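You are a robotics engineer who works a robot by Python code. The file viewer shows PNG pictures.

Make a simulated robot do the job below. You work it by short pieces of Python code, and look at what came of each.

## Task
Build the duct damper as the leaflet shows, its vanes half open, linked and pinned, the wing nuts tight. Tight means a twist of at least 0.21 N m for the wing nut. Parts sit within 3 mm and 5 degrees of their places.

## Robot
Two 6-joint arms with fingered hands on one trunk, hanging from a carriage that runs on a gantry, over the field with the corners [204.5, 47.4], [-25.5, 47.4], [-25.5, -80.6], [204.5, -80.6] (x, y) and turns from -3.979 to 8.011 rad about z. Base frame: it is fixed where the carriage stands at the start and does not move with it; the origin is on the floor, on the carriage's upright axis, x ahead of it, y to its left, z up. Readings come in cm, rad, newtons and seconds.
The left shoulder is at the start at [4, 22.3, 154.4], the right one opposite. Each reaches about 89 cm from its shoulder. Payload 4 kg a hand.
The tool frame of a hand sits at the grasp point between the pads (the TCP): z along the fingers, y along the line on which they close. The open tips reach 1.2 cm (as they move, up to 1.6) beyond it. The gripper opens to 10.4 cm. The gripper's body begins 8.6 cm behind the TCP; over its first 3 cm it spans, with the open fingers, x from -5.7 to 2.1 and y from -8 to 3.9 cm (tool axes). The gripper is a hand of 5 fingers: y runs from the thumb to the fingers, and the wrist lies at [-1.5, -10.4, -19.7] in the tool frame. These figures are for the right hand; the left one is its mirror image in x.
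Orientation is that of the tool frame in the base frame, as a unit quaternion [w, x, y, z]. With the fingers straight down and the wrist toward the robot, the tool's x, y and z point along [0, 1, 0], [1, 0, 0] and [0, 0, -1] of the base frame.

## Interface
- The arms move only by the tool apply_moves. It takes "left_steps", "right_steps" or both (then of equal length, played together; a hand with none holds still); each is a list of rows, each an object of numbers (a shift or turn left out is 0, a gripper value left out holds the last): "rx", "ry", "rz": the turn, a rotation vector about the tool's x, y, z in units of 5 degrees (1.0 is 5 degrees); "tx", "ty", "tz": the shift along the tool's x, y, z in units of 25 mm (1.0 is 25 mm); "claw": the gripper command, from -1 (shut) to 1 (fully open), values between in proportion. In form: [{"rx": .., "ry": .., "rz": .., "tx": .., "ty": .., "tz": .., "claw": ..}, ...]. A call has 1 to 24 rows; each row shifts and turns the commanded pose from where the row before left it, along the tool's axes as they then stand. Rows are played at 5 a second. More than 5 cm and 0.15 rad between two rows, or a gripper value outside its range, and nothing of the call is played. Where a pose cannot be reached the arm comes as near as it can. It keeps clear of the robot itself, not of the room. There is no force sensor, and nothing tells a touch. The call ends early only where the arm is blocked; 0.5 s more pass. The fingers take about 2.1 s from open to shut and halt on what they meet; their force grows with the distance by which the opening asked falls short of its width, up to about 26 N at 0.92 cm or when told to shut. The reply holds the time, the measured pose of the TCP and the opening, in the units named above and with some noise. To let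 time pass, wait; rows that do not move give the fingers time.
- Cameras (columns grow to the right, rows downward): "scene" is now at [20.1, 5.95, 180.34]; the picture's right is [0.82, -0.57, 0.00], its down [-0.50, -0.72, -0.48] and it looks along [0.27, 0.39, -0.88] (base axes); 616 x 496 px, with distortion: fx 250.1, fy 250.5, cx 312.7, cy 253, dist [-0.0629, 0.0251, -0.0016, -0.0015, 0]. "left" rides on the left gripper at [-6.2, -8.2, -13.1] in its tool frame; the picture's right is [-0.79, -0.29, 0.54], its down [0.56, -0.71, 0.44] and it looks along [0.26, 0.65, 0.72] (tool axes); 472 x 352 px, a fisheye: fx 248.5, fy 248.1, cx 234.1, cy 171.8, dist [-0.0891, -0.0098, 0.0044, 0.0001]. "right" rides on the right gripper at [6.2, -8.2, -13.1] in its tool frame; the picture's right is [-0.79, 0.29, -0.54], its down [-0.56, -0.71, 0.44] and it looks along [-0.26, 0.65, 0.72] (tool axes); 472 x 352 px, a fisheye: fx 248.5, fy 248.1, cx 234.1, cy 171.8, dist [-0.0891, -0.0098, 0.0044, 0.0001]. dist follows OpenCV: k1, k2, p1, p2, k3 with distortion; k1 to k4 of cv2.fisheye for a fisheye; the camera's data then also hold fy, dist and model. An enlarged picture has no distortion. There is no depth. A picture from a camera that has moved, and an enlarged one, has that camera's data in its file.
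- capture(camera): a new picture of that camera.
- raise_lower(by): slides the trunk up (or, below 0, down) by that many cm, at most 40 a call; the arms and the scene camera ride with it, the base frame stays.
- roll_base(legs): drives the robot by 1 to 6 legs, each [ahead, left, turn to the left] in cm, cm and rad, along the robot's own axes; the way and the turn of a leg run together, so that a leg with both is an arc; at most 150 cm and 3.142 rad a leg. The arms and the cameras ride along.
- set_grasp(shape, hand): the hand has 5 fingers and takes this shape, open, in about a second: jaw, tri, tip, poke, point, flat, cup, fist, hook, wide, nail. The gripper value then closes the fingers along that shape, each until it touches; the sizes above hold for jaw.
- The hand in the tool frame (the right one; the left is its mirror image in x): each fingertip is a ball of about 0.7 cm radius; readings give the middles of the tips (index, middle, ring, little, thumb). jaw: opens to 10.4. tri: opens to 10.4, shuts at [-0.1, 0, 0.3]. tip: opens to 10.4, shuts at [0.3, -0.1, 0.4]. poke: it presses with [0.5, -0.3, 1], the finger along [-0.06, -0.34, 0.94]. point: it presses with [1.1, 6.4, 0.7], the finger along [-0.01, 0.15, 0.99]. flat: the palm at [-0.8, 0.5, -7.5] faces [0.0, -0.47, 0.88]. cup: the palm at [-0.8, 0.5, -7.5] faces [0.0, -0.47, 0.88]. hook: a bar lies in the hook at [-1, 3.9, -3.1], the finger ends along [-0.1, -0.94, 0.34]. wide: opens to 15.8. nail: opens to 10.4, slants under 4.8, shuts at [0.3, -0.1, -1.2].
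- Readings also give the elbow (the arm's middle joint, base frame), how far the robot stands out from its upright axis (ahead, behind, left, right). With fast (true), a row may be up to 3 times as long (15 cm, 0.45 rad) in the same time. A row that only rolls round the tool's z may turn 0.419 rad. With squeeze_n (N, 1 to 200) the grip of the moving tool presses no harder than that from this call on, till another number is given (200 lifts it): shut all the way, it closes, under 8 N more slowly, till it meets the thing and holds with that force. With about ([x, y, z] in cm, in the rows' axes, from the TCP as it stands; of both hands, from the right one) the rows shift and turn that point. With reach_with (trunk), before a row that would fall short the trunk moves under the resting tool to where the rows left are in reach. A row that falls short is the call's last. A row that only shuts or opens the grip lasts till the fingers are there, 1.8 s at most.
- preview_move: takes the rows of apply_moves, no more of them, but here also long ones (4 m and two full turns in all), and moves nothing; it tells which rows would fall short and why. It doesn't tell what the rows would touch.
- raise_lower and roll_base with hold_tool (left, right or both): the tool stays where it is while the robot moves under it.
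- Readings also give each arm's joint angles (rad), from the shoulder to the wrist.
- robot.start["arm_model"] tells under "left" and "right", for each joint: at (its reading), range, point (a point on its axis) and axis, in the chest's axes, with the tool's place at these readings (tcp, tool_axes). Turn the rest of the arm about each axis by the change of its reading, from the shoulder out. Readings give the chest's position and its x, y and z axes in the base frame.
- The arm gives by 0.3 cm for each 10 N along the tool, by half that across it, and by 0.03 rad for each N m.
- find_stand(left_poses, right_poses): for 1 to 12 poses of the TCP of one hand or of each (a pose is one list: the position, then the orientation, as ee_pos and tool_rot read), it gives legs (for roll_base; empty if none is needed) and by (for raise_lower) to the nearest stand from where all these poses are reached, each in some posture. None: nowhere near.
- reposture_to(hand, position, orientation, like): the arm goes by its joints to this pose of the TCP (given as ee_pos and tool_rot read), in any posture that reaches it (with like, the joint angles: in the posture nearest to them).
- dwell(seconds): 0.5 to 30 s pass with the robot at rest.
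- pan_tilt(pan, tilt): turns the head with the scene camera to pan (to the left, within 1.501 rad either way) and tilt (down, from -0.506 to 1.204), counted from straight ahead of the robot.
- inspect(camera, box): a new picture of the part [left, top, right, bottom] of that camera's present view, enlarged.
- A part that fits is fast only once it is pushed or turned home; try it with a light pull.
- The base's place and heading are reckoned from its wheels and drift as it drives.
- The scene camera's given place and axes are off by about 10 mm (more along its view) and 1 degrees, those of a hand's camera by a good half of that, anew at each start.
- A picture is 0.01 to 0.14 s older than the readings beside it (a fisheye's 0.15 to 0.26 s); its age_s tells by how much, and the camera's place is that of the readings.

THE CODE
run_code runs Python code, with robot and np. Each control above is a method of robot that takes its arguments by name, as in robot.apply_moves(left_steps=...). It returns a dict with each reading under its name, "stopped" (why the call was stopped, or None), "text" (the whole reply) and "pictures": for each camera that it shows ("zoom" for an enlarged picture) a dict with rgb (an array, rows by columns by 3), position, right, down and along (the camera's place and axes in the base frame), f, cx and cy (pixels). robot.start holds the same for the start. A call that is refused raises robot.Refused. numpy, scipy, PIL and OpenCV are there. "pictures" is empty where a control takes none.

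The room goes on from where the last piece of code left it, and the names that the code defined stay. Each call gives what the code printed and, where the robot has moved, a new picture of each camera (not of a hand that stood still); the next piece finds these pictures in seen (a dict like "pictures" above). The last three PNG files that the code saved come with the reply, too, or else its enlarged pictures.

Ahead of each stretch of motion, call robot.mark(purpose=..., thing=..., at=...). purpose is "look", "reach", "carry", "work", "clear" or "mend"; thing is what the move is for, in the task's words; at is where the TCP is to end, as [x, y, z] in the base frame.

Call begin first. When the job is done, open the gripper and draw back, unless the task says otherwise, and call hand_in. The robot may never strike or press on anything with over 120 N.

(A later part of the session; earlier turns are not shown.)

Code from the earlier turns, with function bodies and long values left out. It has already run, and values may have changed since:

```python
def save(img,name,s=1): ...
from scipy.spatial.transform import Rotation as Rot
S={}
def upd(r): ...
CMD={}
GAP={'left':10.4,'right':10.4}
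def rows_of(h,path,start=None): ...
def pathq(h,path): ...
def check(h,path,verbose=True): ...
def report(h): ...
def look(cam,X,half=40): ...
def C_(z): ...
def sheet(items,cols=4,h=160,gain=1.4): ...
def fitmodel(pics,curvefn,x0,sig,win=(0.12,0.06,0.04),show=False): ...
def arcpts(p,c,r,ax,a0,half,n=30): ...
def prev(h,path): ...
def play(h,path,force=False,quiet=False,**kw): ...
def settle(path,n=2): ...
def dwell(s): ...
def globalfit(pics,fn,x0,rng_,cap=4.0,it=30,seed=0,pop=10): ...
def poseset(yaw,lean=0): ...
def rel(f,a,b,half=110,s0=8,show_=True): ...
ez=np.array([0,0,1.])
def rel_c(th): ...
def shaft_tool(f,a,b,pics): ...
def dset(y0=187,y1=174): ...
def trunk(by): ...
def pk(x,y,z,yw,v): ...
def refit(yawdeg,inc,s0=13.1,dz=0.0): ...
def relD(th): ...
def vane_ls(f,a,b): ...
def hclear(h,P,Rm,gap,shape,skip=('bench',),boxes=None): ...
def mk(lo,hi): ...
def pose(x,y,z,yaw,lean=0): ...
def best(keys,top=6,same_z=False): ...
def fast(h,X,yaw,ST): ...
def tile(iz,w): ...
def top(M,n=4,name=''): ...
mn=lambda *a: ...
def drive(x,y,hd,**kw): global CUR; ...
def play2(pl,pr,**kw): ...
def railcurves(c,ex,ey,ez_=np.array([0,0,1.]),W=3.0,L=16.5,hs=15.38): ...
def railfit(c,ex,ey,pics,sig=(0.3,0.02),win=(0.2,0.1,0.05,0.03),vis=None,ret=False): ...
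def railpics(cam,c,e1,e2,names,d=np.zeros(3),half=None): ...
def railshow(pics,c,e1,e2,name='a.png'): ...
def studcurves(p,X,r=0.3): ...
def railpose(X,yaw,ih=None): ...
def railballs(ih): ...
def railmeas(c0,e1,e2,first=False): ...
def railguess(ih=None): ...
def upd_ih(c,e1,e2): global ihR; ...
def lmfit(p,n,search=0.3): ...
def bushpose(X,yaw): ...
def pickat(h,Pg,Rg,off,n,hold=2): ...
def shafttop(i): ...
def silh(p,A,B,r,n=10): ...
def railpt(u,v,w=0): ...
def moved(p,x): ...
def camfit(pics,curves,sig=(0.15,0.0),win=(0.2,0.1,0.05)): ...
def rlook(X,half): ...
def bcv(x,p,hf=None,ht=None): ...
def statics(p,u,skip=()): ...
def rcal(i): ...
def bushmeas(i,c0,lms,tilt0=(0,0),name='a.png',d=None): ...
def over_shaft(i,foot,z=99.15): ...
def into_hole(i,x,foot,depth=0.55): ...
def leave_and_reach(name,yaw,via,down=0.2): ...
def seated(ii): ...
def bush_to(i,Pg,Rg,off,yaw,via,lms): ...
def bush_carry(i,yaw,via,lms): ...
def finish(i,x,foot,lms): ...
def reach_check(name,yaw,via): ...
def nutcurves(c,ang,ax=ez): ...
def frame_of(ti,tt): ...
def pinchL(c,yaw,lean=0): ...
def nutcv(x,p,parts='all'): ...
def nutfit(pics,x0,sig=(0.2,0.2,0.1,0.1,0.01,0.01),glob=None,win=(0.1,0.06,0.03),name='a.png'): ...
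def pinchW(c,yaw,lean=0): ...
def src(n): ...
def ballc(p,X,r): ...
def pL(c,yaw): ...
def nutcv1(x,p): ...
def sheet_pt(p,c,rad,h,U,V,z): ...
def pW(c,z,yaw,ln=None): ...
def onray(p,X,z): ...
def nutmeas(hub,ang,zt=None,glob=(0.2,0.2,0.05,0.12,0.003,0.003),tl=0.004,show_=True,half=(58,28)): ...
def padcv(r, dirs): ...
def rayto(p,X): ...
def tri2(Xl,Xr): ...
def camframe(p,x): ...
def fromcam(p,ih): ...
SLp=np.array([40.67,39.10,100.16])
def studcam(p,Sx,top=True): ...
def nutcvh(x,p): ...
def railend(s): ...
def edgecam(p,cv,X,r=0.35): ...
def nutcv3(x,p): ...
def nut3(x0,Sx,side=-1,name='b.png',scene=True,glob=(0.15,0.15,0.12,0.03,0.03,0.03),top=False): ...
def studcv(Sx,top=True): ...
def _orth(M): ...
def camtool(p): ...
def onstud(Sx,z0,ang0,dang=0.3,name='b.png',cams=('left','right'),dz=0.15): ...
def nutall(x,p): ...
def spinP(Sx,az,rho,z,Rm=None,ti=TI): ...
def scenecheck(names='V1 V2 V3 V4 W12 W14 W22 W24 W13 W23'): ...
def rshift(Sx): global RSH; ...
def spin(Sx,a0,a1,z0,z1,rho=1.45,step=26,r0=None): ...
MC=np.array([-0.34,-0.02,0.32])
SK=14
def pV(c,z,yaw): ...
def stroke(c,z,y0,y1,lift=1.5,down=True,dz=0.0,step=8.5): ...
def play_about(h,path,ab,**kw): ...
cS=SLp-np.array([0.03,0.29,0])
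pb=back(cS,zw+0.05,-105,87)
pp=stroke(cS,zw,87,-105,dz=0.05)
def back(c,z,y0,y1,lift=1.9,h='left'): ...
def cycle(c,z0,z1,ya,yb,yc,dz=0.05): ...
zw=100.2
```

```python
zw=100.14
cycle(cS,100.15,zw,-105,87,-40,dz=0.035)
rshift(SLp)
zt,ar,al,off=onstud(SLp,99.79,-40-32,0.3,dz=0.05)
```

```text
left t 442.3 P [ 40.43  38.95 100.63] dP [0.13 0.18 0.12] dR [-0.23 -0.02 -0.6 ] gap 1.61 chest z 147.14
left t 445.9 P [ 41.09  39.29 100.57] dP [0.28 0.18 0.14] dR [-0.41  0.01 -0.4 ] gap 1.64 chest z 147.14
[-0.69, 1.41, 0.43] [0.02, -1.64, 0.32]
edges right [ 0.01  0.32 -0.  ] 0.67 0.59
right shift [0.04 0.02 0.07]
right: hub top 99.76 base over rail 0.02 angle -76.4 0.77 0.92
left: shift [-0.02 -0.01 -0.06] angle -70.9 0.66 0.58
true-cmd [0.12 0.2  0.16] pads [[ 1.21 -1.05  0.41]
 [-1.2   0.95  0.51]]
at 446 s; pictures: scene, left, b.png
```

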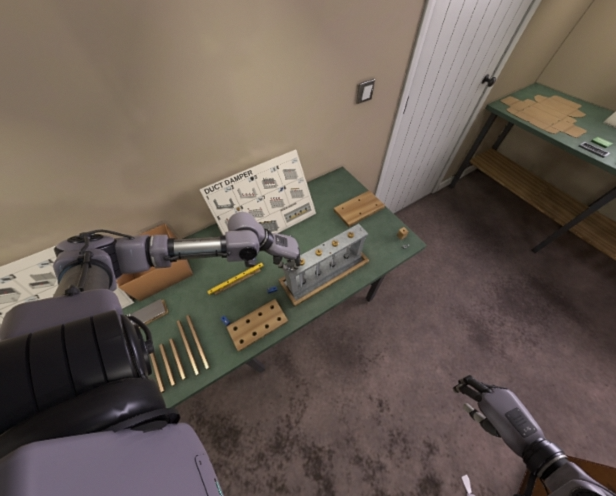

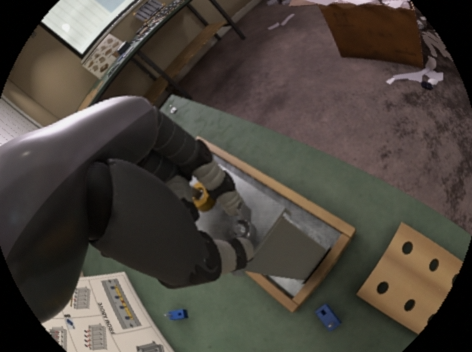

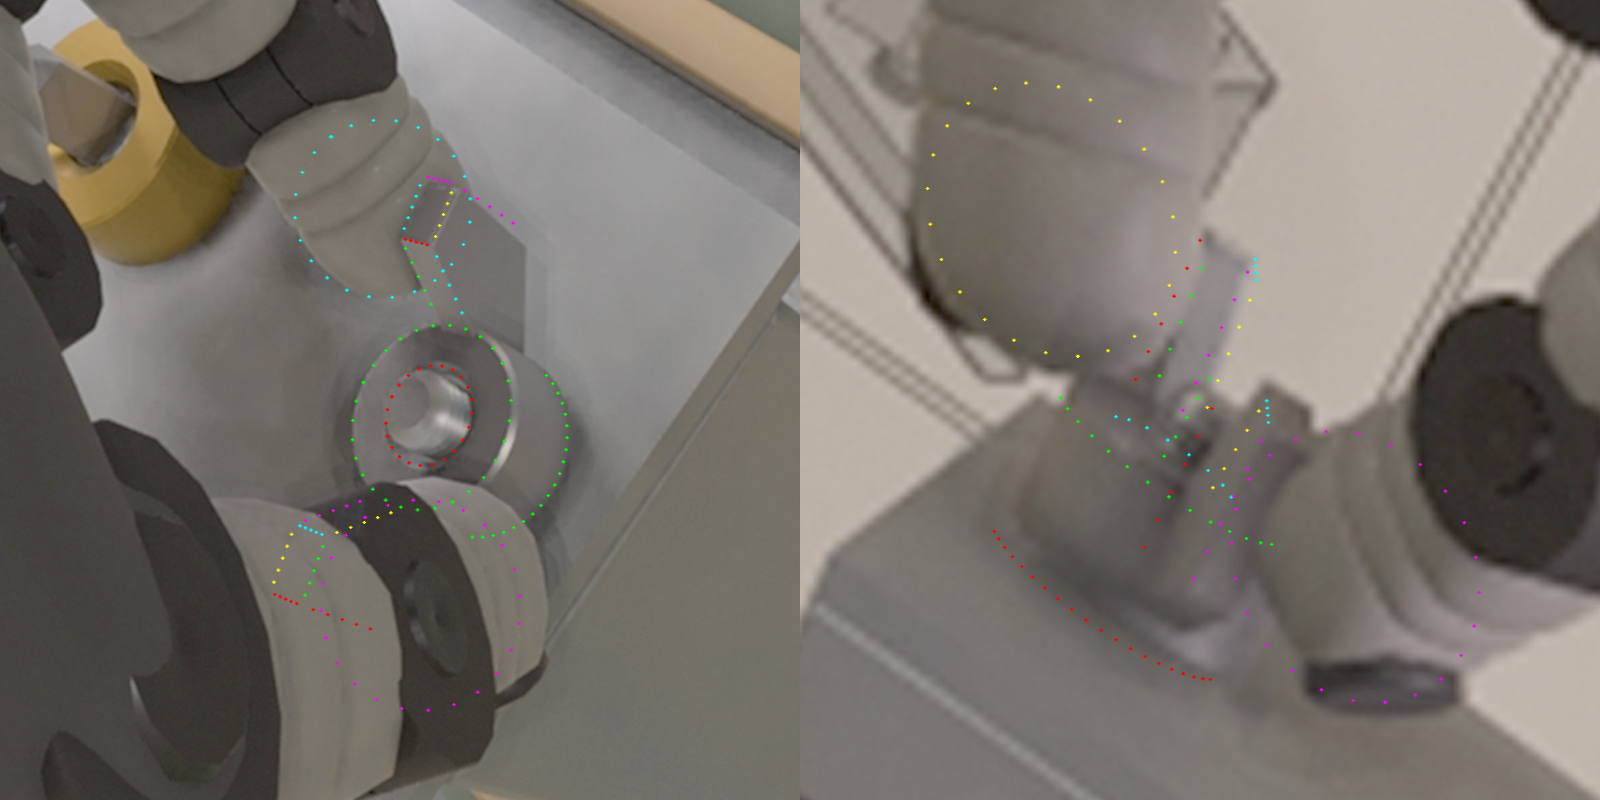

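```python
def lagm(Sx,zt,ang,name='b.png',lm=None):
    "wing angle against the hand, from the left camera alone"
    pl=C_(look('left',Sx,46)); T_,R_t=camtool(pl); yawp=np.degrees(np.arctan2(R_t[1,1],R_t[0,1]))-SK
    def f(y,p):
        o=nutcv(np.r_[Sx[0]-y[0],Sx[1]-y[1],zt,y[2],0,0],p); return o[:9]+[(arcpts(p,np.r_[Sx[0]-y[0],Sx[1]-y[1],zt-0.88],0.73,ez,0,50,14),0)]
    y,sc=globalfit([pl],f,np.r_[0,0,np.radians(ang)],np.array([0.3,0.3,0.3])); y,s_,e=fitmodel([pl],f,y,(0.1,0.1,0.1),win=(0.06,0.04))
    T_=T_+np.r_[y[:2],0]; tp=T_+np.array(S['left_fingertips'])[[0,4]]@R_t.T-np.r_[Sx[:2],zt]; a=y[2]; Rw=np.array([[np.cos(a),np.sin(a)],[-np.sin(a),np.cos(a)]])
    Rc=CMD['left'][1]; yc=np.degrees(np.arctan2(Rc[1,1],Rc[0,1]))-SK
    print('wing %.1f hand %.1f cmd %.1f lag %.1f'%(np.degrees(a),yawp,yc,yc-np.degrees(a)),'pads in wing frame',(tp[:,:2]@Rw.T).round(2).tolist(),'z',tp[:,2].round(2),round(sc,2),round(e,2),'tips',S['left_fingertips'][0],S['left_fingertips'][4])
    pr=rlook(Sx,14); save(sheet([(pl,[X for X,_ in f(y,pl)],Sx,2.6),(pr,[],Sx,2.6)],2,300,1.7),name); return np.degrees(a)
lagm(SLp,99.79,-72)
play('left',stroke(cS,zw-0.035,-40,-105,down=False,dz=0.02))
lagm(SLp,99.77,-137)
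```

```text
wing -72.0 hand -40.6 cmd -40.0 lag 32.0 pads in wing frame [[1.38, 0.81], [-1.26, -0.87]] z [0.44 0.54] 0.78 0.83 tips [-0.69, 1.41, 0.43] [0.02, -1.64, 0.32]
left t 448.1 P [ 40.87  38.95 100.7 ] dP [-0.11  0.17  0.3 ] dR [-0.46  0.12 -0.72] gap 1.57 chest z 147.14
wing -136.2 hand -105.8 cmd -105.0 lag 31.2 pads in wing frame [[1.39, 0.92], [-1.28, -0.71]] z [0.46 0.54] 0.81 0.88 tips [-0.69, 1.41, 0.43] [0.02, -1.64, 0.32]
at 448 s; pictures: scene, left, b.png
```

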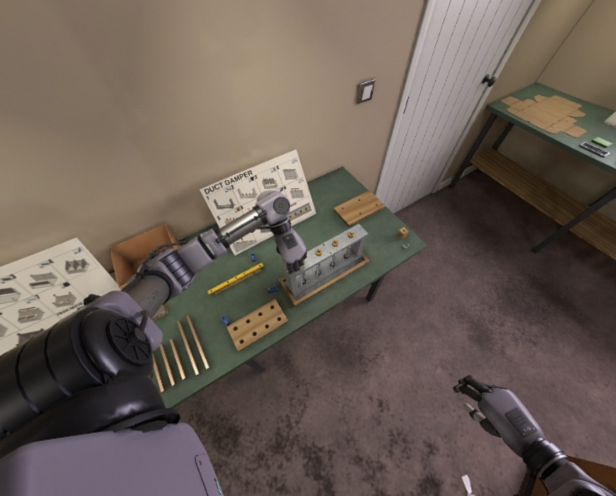

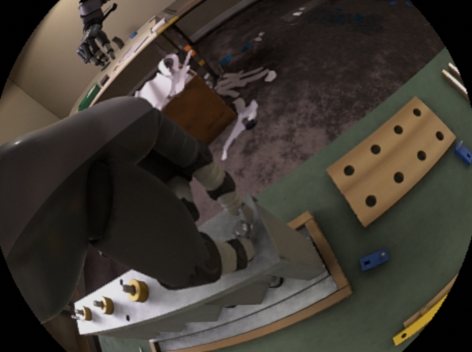

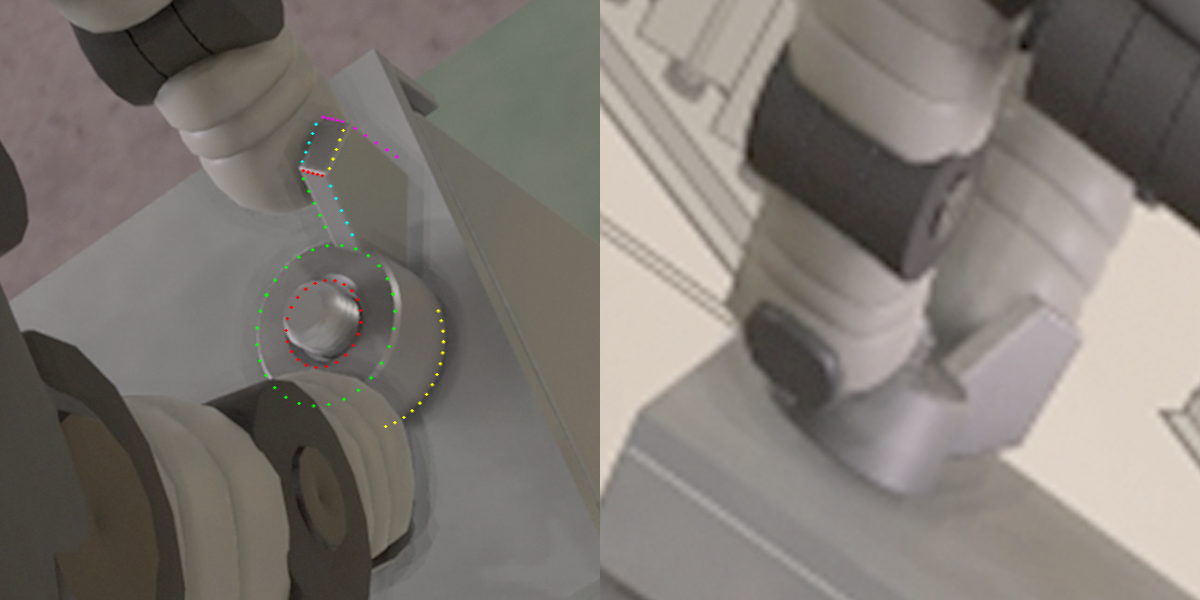

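```python
zw=100.12
pb=back(cS,100.09,-105,92); pb[2]=(pb[2][0],pb[2][1],None)
pp=stroke(cS,zw,92,5,dz=0.02)
pb[1]=(pb[1][0],pb[1][1],None); pb[3]=(pb[3][0],pb[3][1],1.22)
print(check('left',pb+pp),prev('left',pb+pp[:4]))
robot.mark(purpose='work',thing='wing nut (left): tighten',at=[float(v) for v in pV(cS,zw,-90)[0]])
play_about('left',pb+pp[:2],MC,squeeze_n=200); GAP['left']=1.22; print(S['left_fingertips'])
play('left',pp[2:])
lagm(SLp,99.75,-28)
```

```text
rows 27 err 0.02 margins [0.58 0.36 0.42 1.27 0.09 1.35] min|q6| 0.57 max dq [0.21 0.24 0.13 0.36 0.38 0.41] end q [-0.45  0.72  2.04  0.22 -0.97  0.73]
True ['every row is in reach']
left t 451.4 P [ 40.31  38.71 100.86] dP [ 0.   -0.03  0.37] dR [-0.33 -0.16 -0.3 ] gap 1.26 chest z 147.14
[[-0.63, 1.32, 0.43], [1.02, -0.43, -4.64], [2.6, -0.61, -5.47], [4.23, -1.07, -6.23], [-0.05, -1.35, 0.36]]
left t 454.2 P [ 40.81  39.27 100.7 ] dP [0.26 0.13 0.28] dR [-0.07 -0.09 -0.36] gap 1.21 chest z 147.14
wing -34.9 hand 4.6 cmd 5.0 lag 39.9 pads in wing frame [[1.2, 0.67], [-0.89, -1.01]] z [0.54 0.64] 0.74 0.81 tips [-0.73, 1.24, 0.47] [-0.05, -1.35, 0.36]
at 454 s; pictures: scene, left, b.png
```

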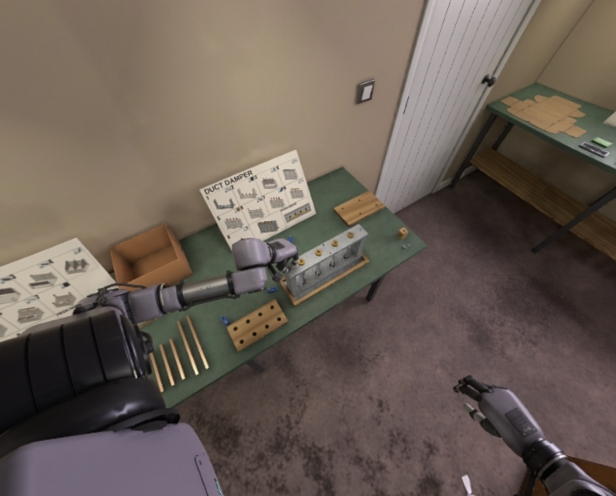

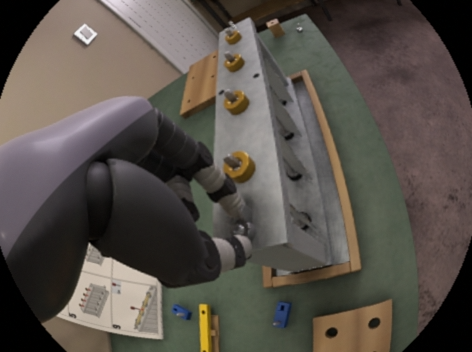

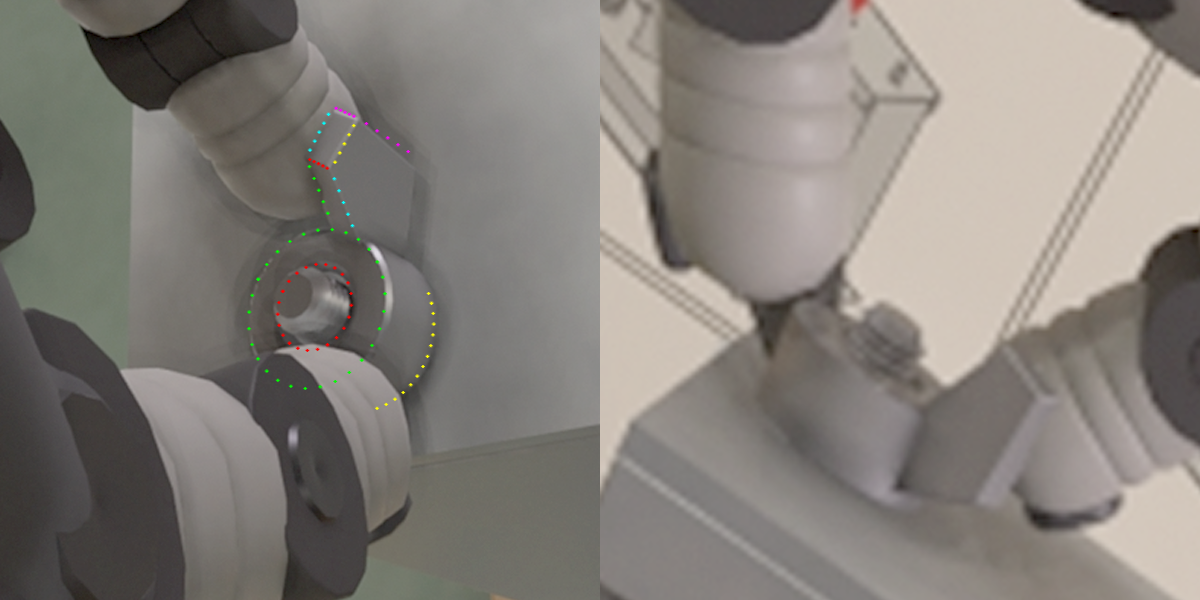

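```python
zw=100.16
play('left',stroke(cS,zw,5,-30,down=False)); w=lagm(SLp,99.745,-68)
if w<-64:
    play('left',stroke(cS,zw,-30,-55,down=False)); w=lagm(SLp,99.74,-90,name='c.png')
```

```text
left t 455.9 P [ 41.02  39.28 100.66] dP [0.27 0.15 0.18] dR [-0.21  0.27 -0.67] gap 1.34 chest z 147.14
wing -64.6 hand -30.8 cmd -30.0 lag 34.6 pads in wing frame [[1.29, 0.78], [-1.07, -0.93]] z [0.4  0.56] 0.71 0.84 tips [-0.73, 1.24, 0.47] [-0.13, -1.61, 0.31]
left t 457.2 P [ 41.07  39.19 100.73] dP [0.19 0.14 0.25] dR [-0.15  0.06 -0.33] gap 1.19 chest z 147.14
wing -89.4 hand -55.4 cmd -55.0 lag 34.4 pads in wing frame [[1.31, 0.72], [-1.17, -0.87]] z [0.71 0.87] 0.76 0.63 tips [-0.74, 1.34, 0.44] [0.04, -1.5, 0.27]
at 457 s; pictures: scene, left, b.png, c.png
```

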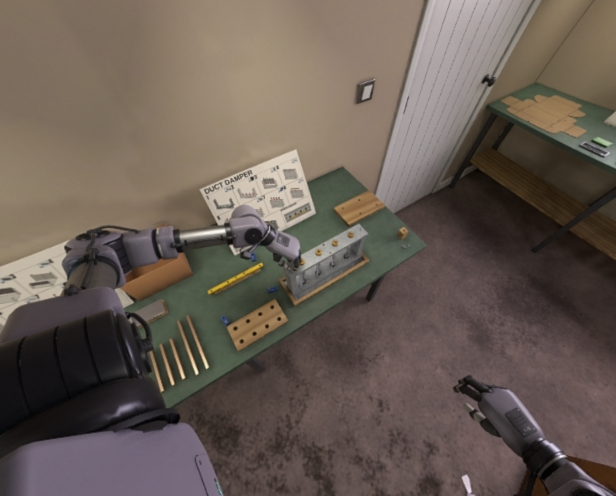

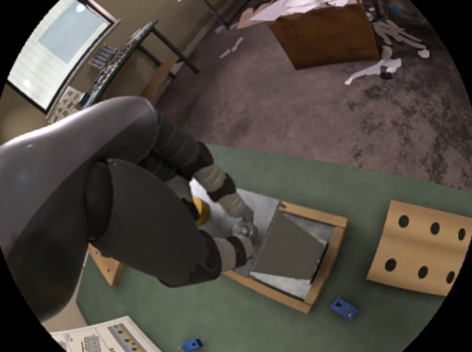

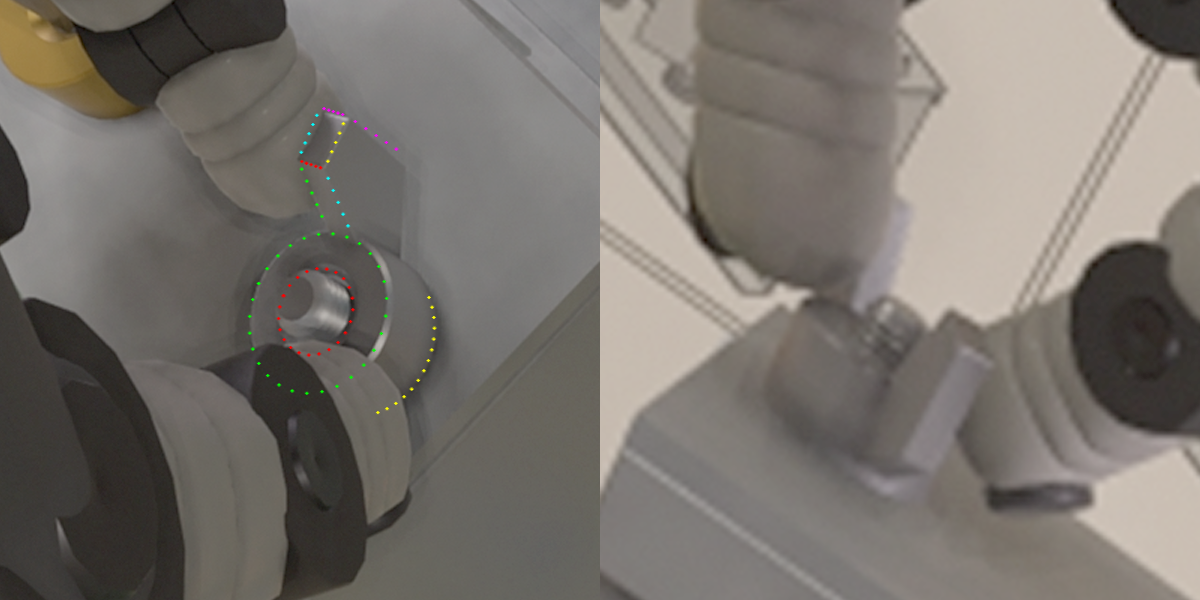

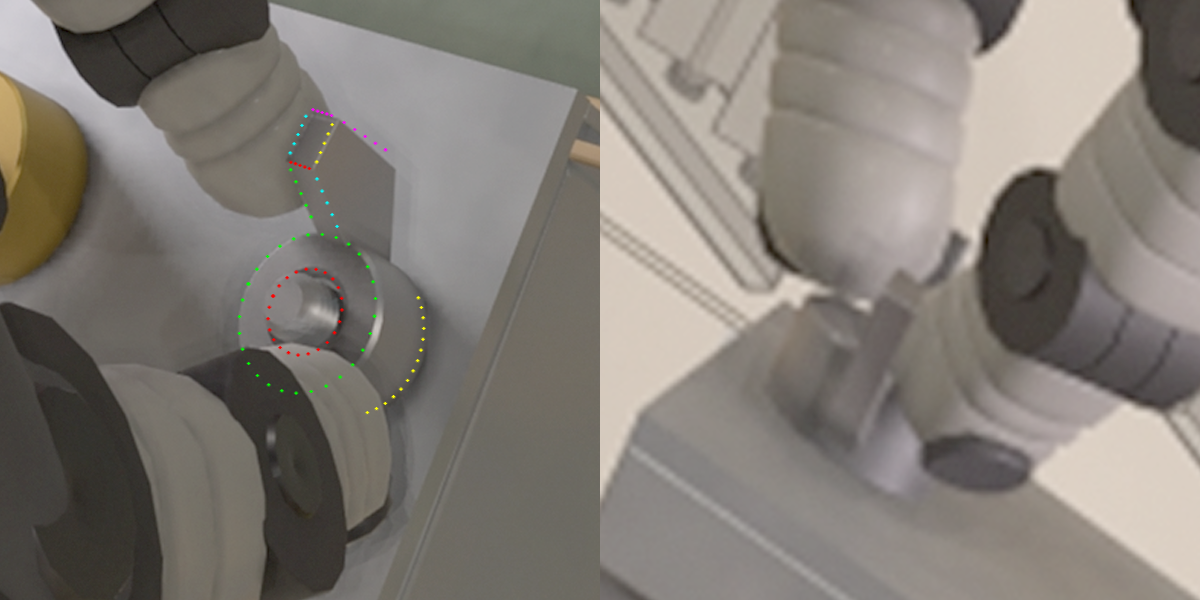

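```python
play('left',stroke(cS,zw-0.03,-55,-80,down=False)); w=lagm(SLp,99.735,-110)
```

```text
left t 458.5 P [ 40.94  39.08 100.6 ] dP [-0.02  0.15  0.15] dR [-0.41  0.26 -0.23] gap 1.13 chest z 147.15
wing -115.8 hand -80.4 cmd -80.0 lag 35.8 pads in wing frame [[1.19, 0.78], [-1.04, -0.77]] z [0.59 0.68] 0.68 0.86 tips [-0.72, 1.28, 0.39] [-0.04, -1.35, 0.28]
at 458 s; pictures: scene, left, b.png
```

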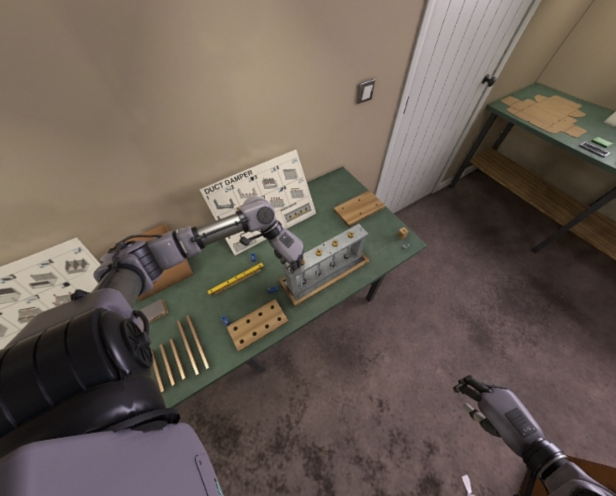

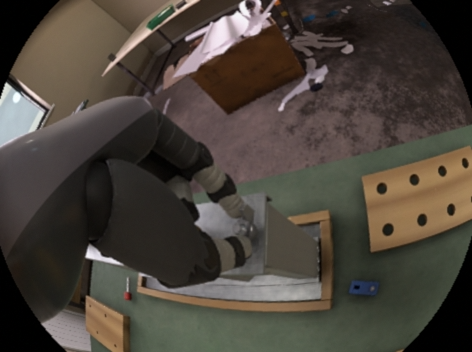

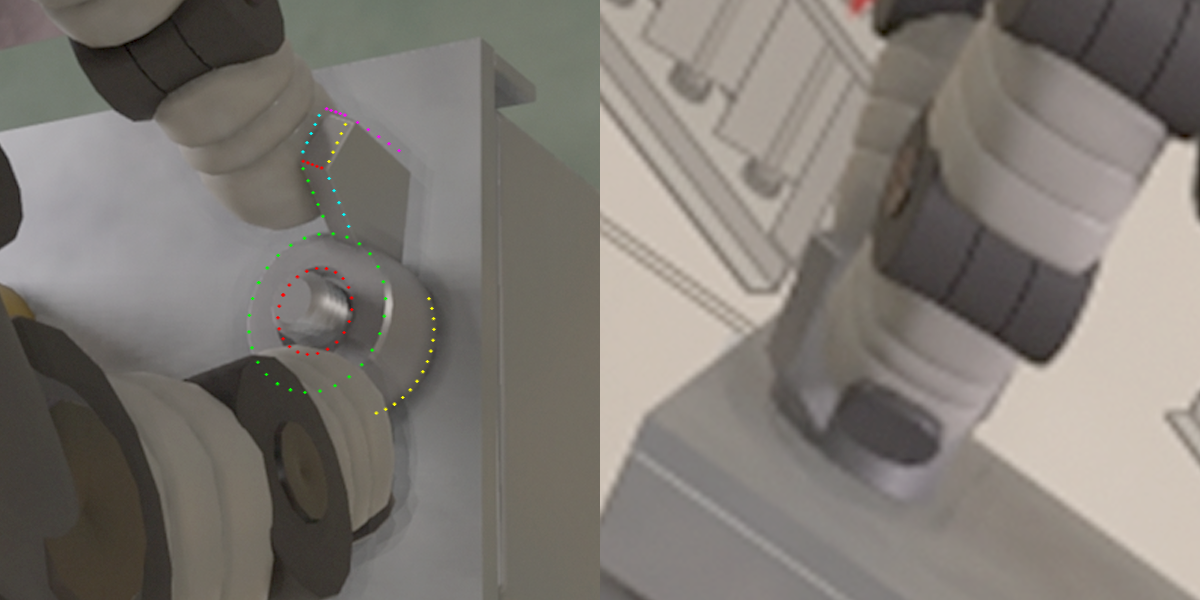

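```python
play('left',stroke(cS,zw-0.04,-80,-110,down=False)); w=lagm(SLp,99.73,-140)
```

```text
left t 460.0 P [ 40.88  39.09 100.66] dP [-0.1   0.34  0.22] dR [-0.45  0.25 -0.19] gap 1.27 chest z 147.14
wing -140.9 hand -110.4 cmd -110.0 lag 30.9 pads in wing frame [[1.25, 0.68], [-1.16, -0.73]] z [0.71 0.8 ] 0.78 0.69 tips [-0.72, 1.37, 0.4] [-0.04, -1.34, 0.29]
at 460 s; pictures: scene, left, b.png
```

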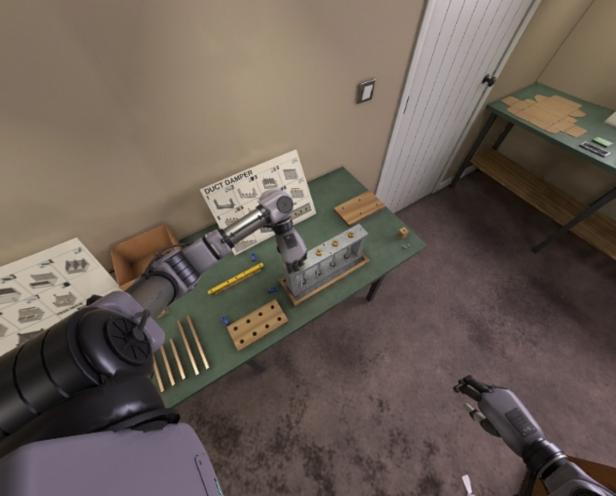

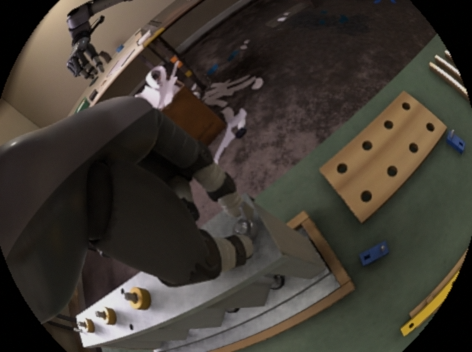

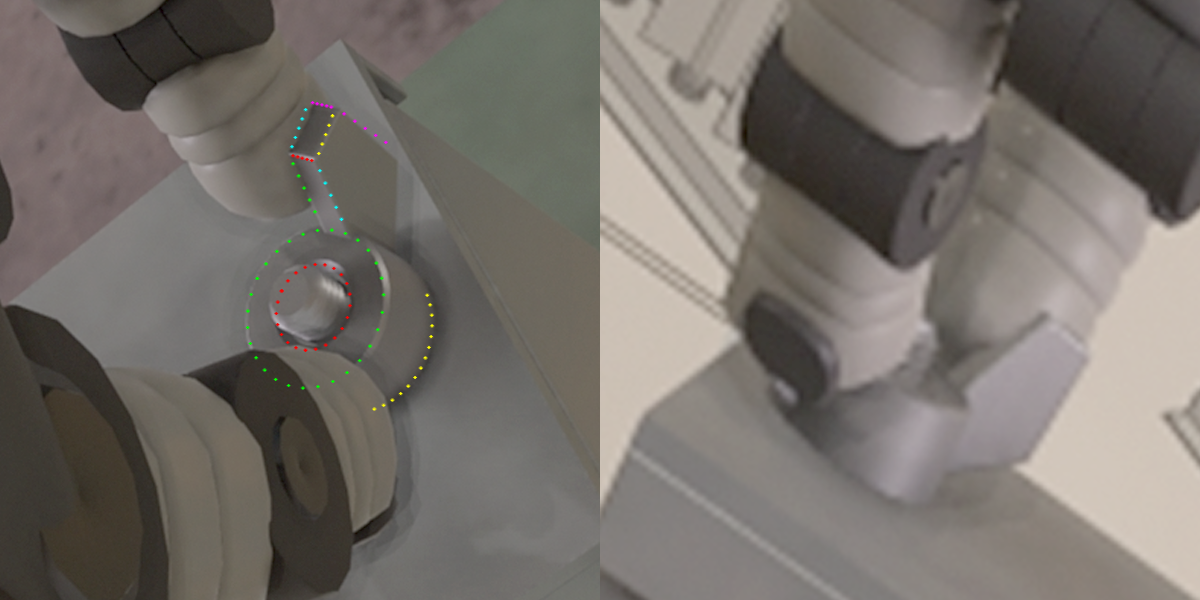

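```python
p=[(*pV(cS,zw-0.08,y),None) for y in(-114,-119,-121)]; print(prev('left',p)); play('left',settle(p,1)); w=lagm(SLp,99.73,-146)
```

```text
['every row is in reach']
left t 461.0 P [ 41.04  38.93 100.65] dP [0.08 0.24 0.25] dR [-0.32  0.16 -0.61] gap 1.24 chest z 147.15
wing -153.5 hand -121.6 cmd -121.0 lag 32.5 pads in wing frame [[1.24, 0.87], [-1.2, -0.6]] z [0.46 0.53] 0.75 0.84 tips [-0.72, 1.37, 0.4] [0.01, -1.38, 0.31]
at 461 s; pictures: scene, left, b.png
```

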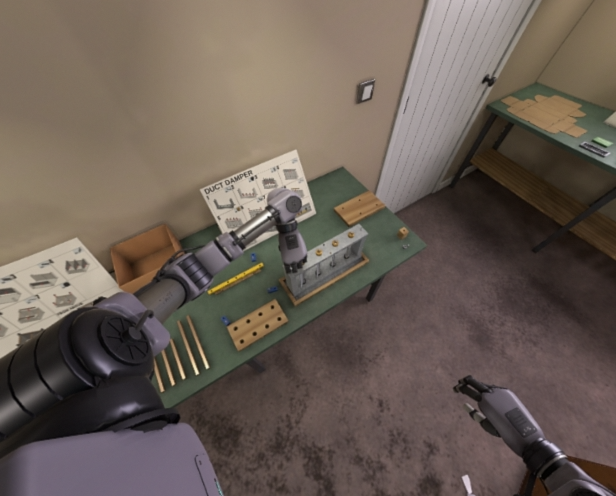

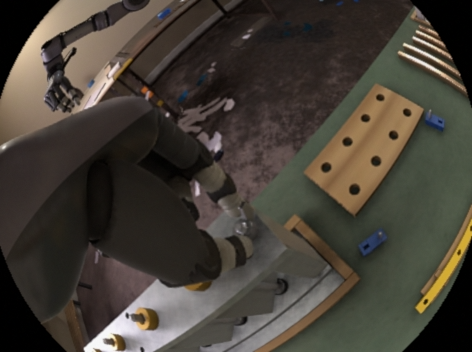

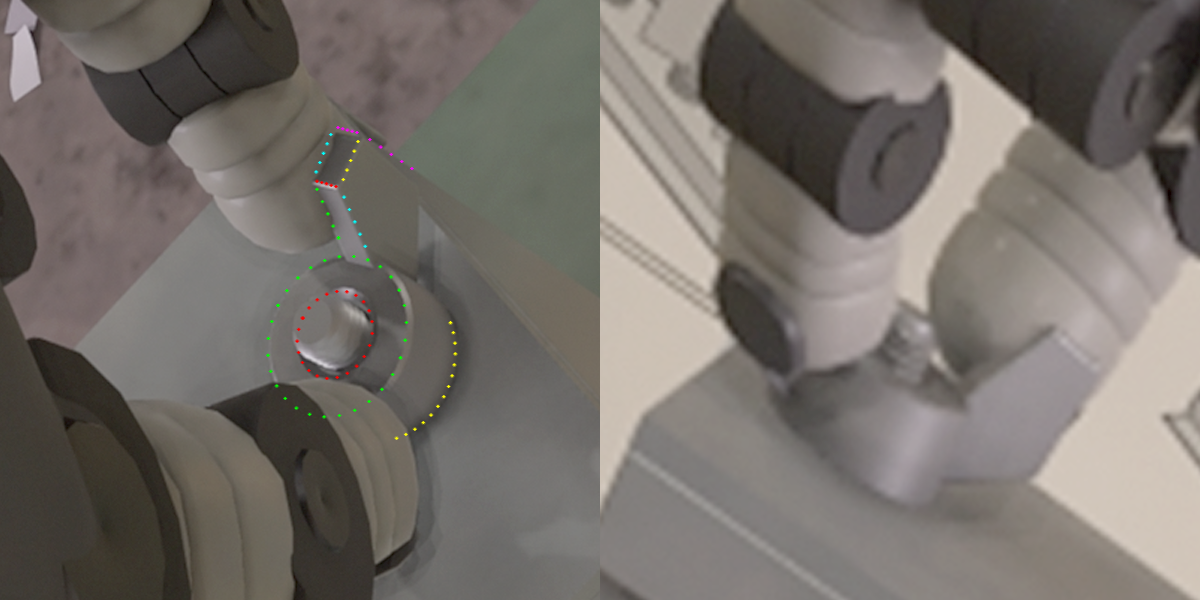

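```python
zw=100.06; cS=SLp-np.array([0.08,0.25,0])
cycle(cS,100.1,zw,-121,78,35,dz=0.0)
w=lagm(SLp,99.725,0)
```

```text
left t 464.4 P [ 40.53  38.97 100.81] dP [0.28 0.11 0.38] dR [-0.34 -0.12 -0.43] gap 1.05 chest z 147.14
left t 466.1 P [ 40.5   39.26 100.6 ] dP [0.15 0.17 0.22] dR [-0.15 -0.07 -0.33] gap 1.41 chest z 147.14
[-0.67, 1.42, 0.39] [0.01, -1.42, 0.35]
wing 12.4 hand 34.6 cmd 35.0 lag 22.6 pads in wing frame [[1.28, 0.62], [-1.41, -0.51]] z [0.64 0.69] 0.76 0.77 tips [-0.67, 1.42, 0.39] [0.01, -1.42, 0.35]
at 466 s; pictures: scene, left, b.png
```

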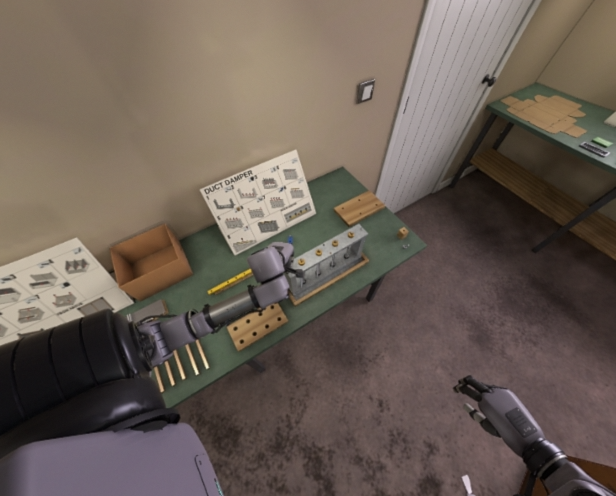

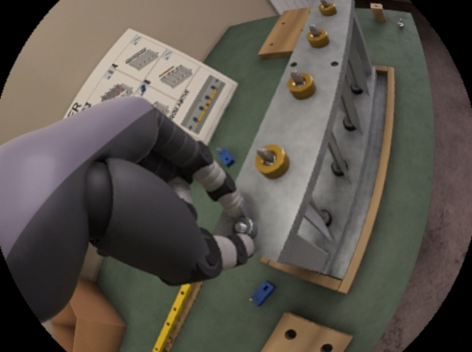

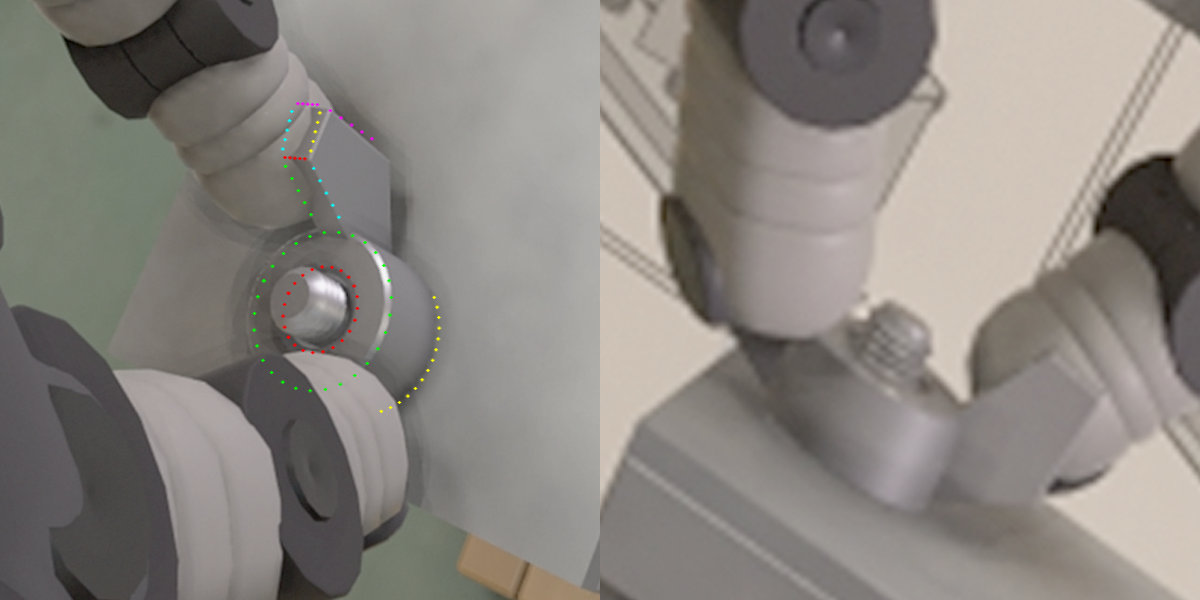

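```python
def wingcv(y,p,Sx,zt):
    c=np.r_[Sx[0]-y[0],Sx[1]-y[1],zt]; e=np.array([np.cos(y[2]),np.sin(y[2]),0]); n=np.cross(ez,e); sd=np.sign((p['position']-c)@n)
    L=lambda A,B,k=8,m=0.15:(np.linspace(A+(B-A)*m,B-(B-A)*m,k),0); W=lambda u,t,z:c+u*e+t*0.15*n+z*ez
    o=[(arcpts(p,c-0.02*ez,0.715,ez,-60,75,30),0),(arcpts(p,c-0.02*ez,0.715,ez,150,40,14),0),(arcpts(p,c-0.88*ez,0.74,ez,40,35,10),0),(arcpts(p,np.r_[c[:2],Sx[2]],0.19,ez,180,80,10),0)]
    o+=[L(W(1.12,1,0.9),W(1.58,1,0.9)),L(W(1.12,-1,0.9),W(1.58,-1,0.9)),L(W(1.12,1,0.9),W(1.12,-1,0.9),4),L(W(0.66,1,0),W(1.12,1,0.9)),L(W(0.66,-1,0),W(1.12,-1,0.9)),L(W(1.58,sd,0.9),W(1.55,sd,-0.22)),L(W(1.55,sd,-0.22),W(0.75,sd,-0.68),6,0.25)]
    return o
def lagm(Sx,zt,ang,name='b.png',rng_=0.3,rview=True):
    pl=C_(look('left',Sx,38)); T_,R_t=camtool(pl); yawp=np.degrees(np.arctan2(R_t[1,1],R_t[0,1]))-SK
    f=lambda y,p:wingcv(y,p,Sx,zt)
    y,sc=max([globalfit([pl],f,np.r_[0,0,np.radians(ang)],np.array([0.3,0.3,rng_]),seed=s) for s in(0,1)],key=lambda t:t[1]); y,s_,e=fitmodel([pl],f,y,(0.1,0.1,0.1),win=(0.06,0.04,0.03))
    T_=T_+np.r_[y[:2],0]; tp=T_+np.array(S['left_fingertips'])[[0,4]]@R_t.T-np.r_[Sx[:2],zt]; a=y[2]; Rw=np.array([[np.cos(a),np.sin(a)],[-np.sin(a),np.cos(a)]]); w=tp[:,:2]@Rw.T
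    Rc=CMD['left'][1]; yc=np.degrees(np.arctan2(Rc[1,1],Rc[0,1]))-SK
    print('wing %.1f hand %.1f cmd %.1f lag %.1f'%(np.degrees(a),yawp,yc,yc-np.degrees(a)),'pads',w.round(2).tolist(),'sum %.2f'%(w[0,1]-w[1,1]),'z',tp[:,2].round(2),round(sc,2),round(e,2),'tips',S['left_fingertips'][0],S['left_fingertips'][4])
    it=[(pl,[X for X,_ in f(y,pl)],Sx,2.0)]+([(rlook(Sx,12),[],Sx,2.3)] if rview else [])
    save(sheet(it,2,380,1.7),name); return np.degrees(a)
w=lagm(SLp,99.735,10)
```

```text
wing 7.4 hand 34.6 cmd 35.0 lag 27.6 pads [[1.23, 0.66], [-1.35, -0.7]] sum 1.36 z [0.63 0.68] 0.78 0.7 tips [-0.67, 1.42, 0.39] [0.01, -1.42, 0.35]
at 466 s; pictures: b.png
```

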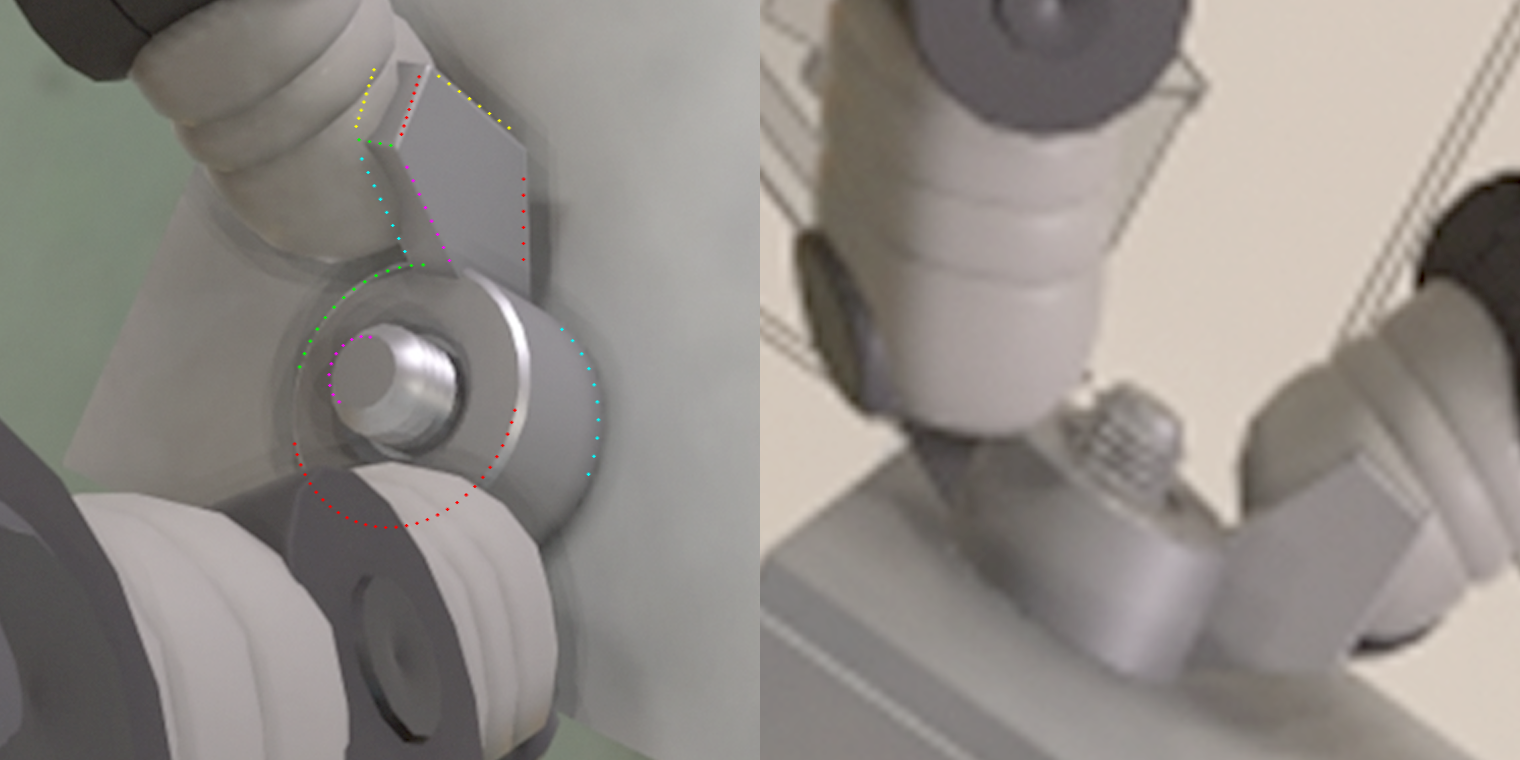

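```python
def wingcv(y,p,Sx,zt):
    c=np.r_[Sx[0]-y[0],Sx[1]-y[1],zt]; e=np.array([np.cos(y[2]),np.sin(y[2]),0]); n=np.cross(ez,e); sd=np.sign((p['position']-c)@n)
    L=lambda A,B,k=8,m=0.15:(np.linspace(A+(B-A)*m,B-(B-A)*m,k),0); W=lambda u,t,z:c+u*e+t*0.15*n+z*ez
    o=[(arcpts(p,c-0.02*ez,0.73,ez,15,55,24),0),(arcpts(p,c-0.02*ez,0.73,ez,175,50,16),0),(arcpts(p,c-0.88*ez,0.74,ez,25,45,14),0),(arcpts(p,np.r_[c[:2],Sx[2]],0.19,ez,180,80,10),0)]
    o+=[L(W(1.12,sd,0.88),W(1.58,sd,0.88)),L(W(1.12,1,0.88),W(1.12,-1,0.88),4),L(W(0.66,sd,0),W(1.12,sd,0.88)),L(W(1.58,sd,0.88),W(1.55,sd,-0.22)),L(W(1.55,sd,-0.22),W(0.75,sd,-0.68),6,0.25)]
    return o
w0=lagm(SLp,99.735,7,name='c.png',rng_=0.15)
p=[(*pV(cS,zw-0.05,y),None) for y in(31,25,19,17)]; play('left',settle(p,1)); w=lagm(SLp,99.735,-3,rng_=0.25)
```

```text
wing 6.1 hand 34.6 cmd 35.0 lag 28.9 pads [[1.22, 0.68], [-1.33, -0.74]] sum 1.42 z [0.63 0.68] 0.88 0.8 tips [-0.67, 1.42, 0.39] [0.01, -1.42, 0.35]
left t 467.6 P [ 40.55  39.4  100.64] dP [0.12 0.25 0.31] dR [-0.04  0.16 -0.43] gap 1.4 chest z 147.14
wing -9.6 hand 16.5 cmd 17.0 lag 26.6 pads [[1.17, 0.63], [-1.19, -0.7]] sum 1.34 z [0.46 0.56] 0.83 1.29 tips [-0.67, 1.25, 0.4] [-0.17, -1.42, 0.31]
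at 468 s; pictures: scene, left, c.png, b.png
```

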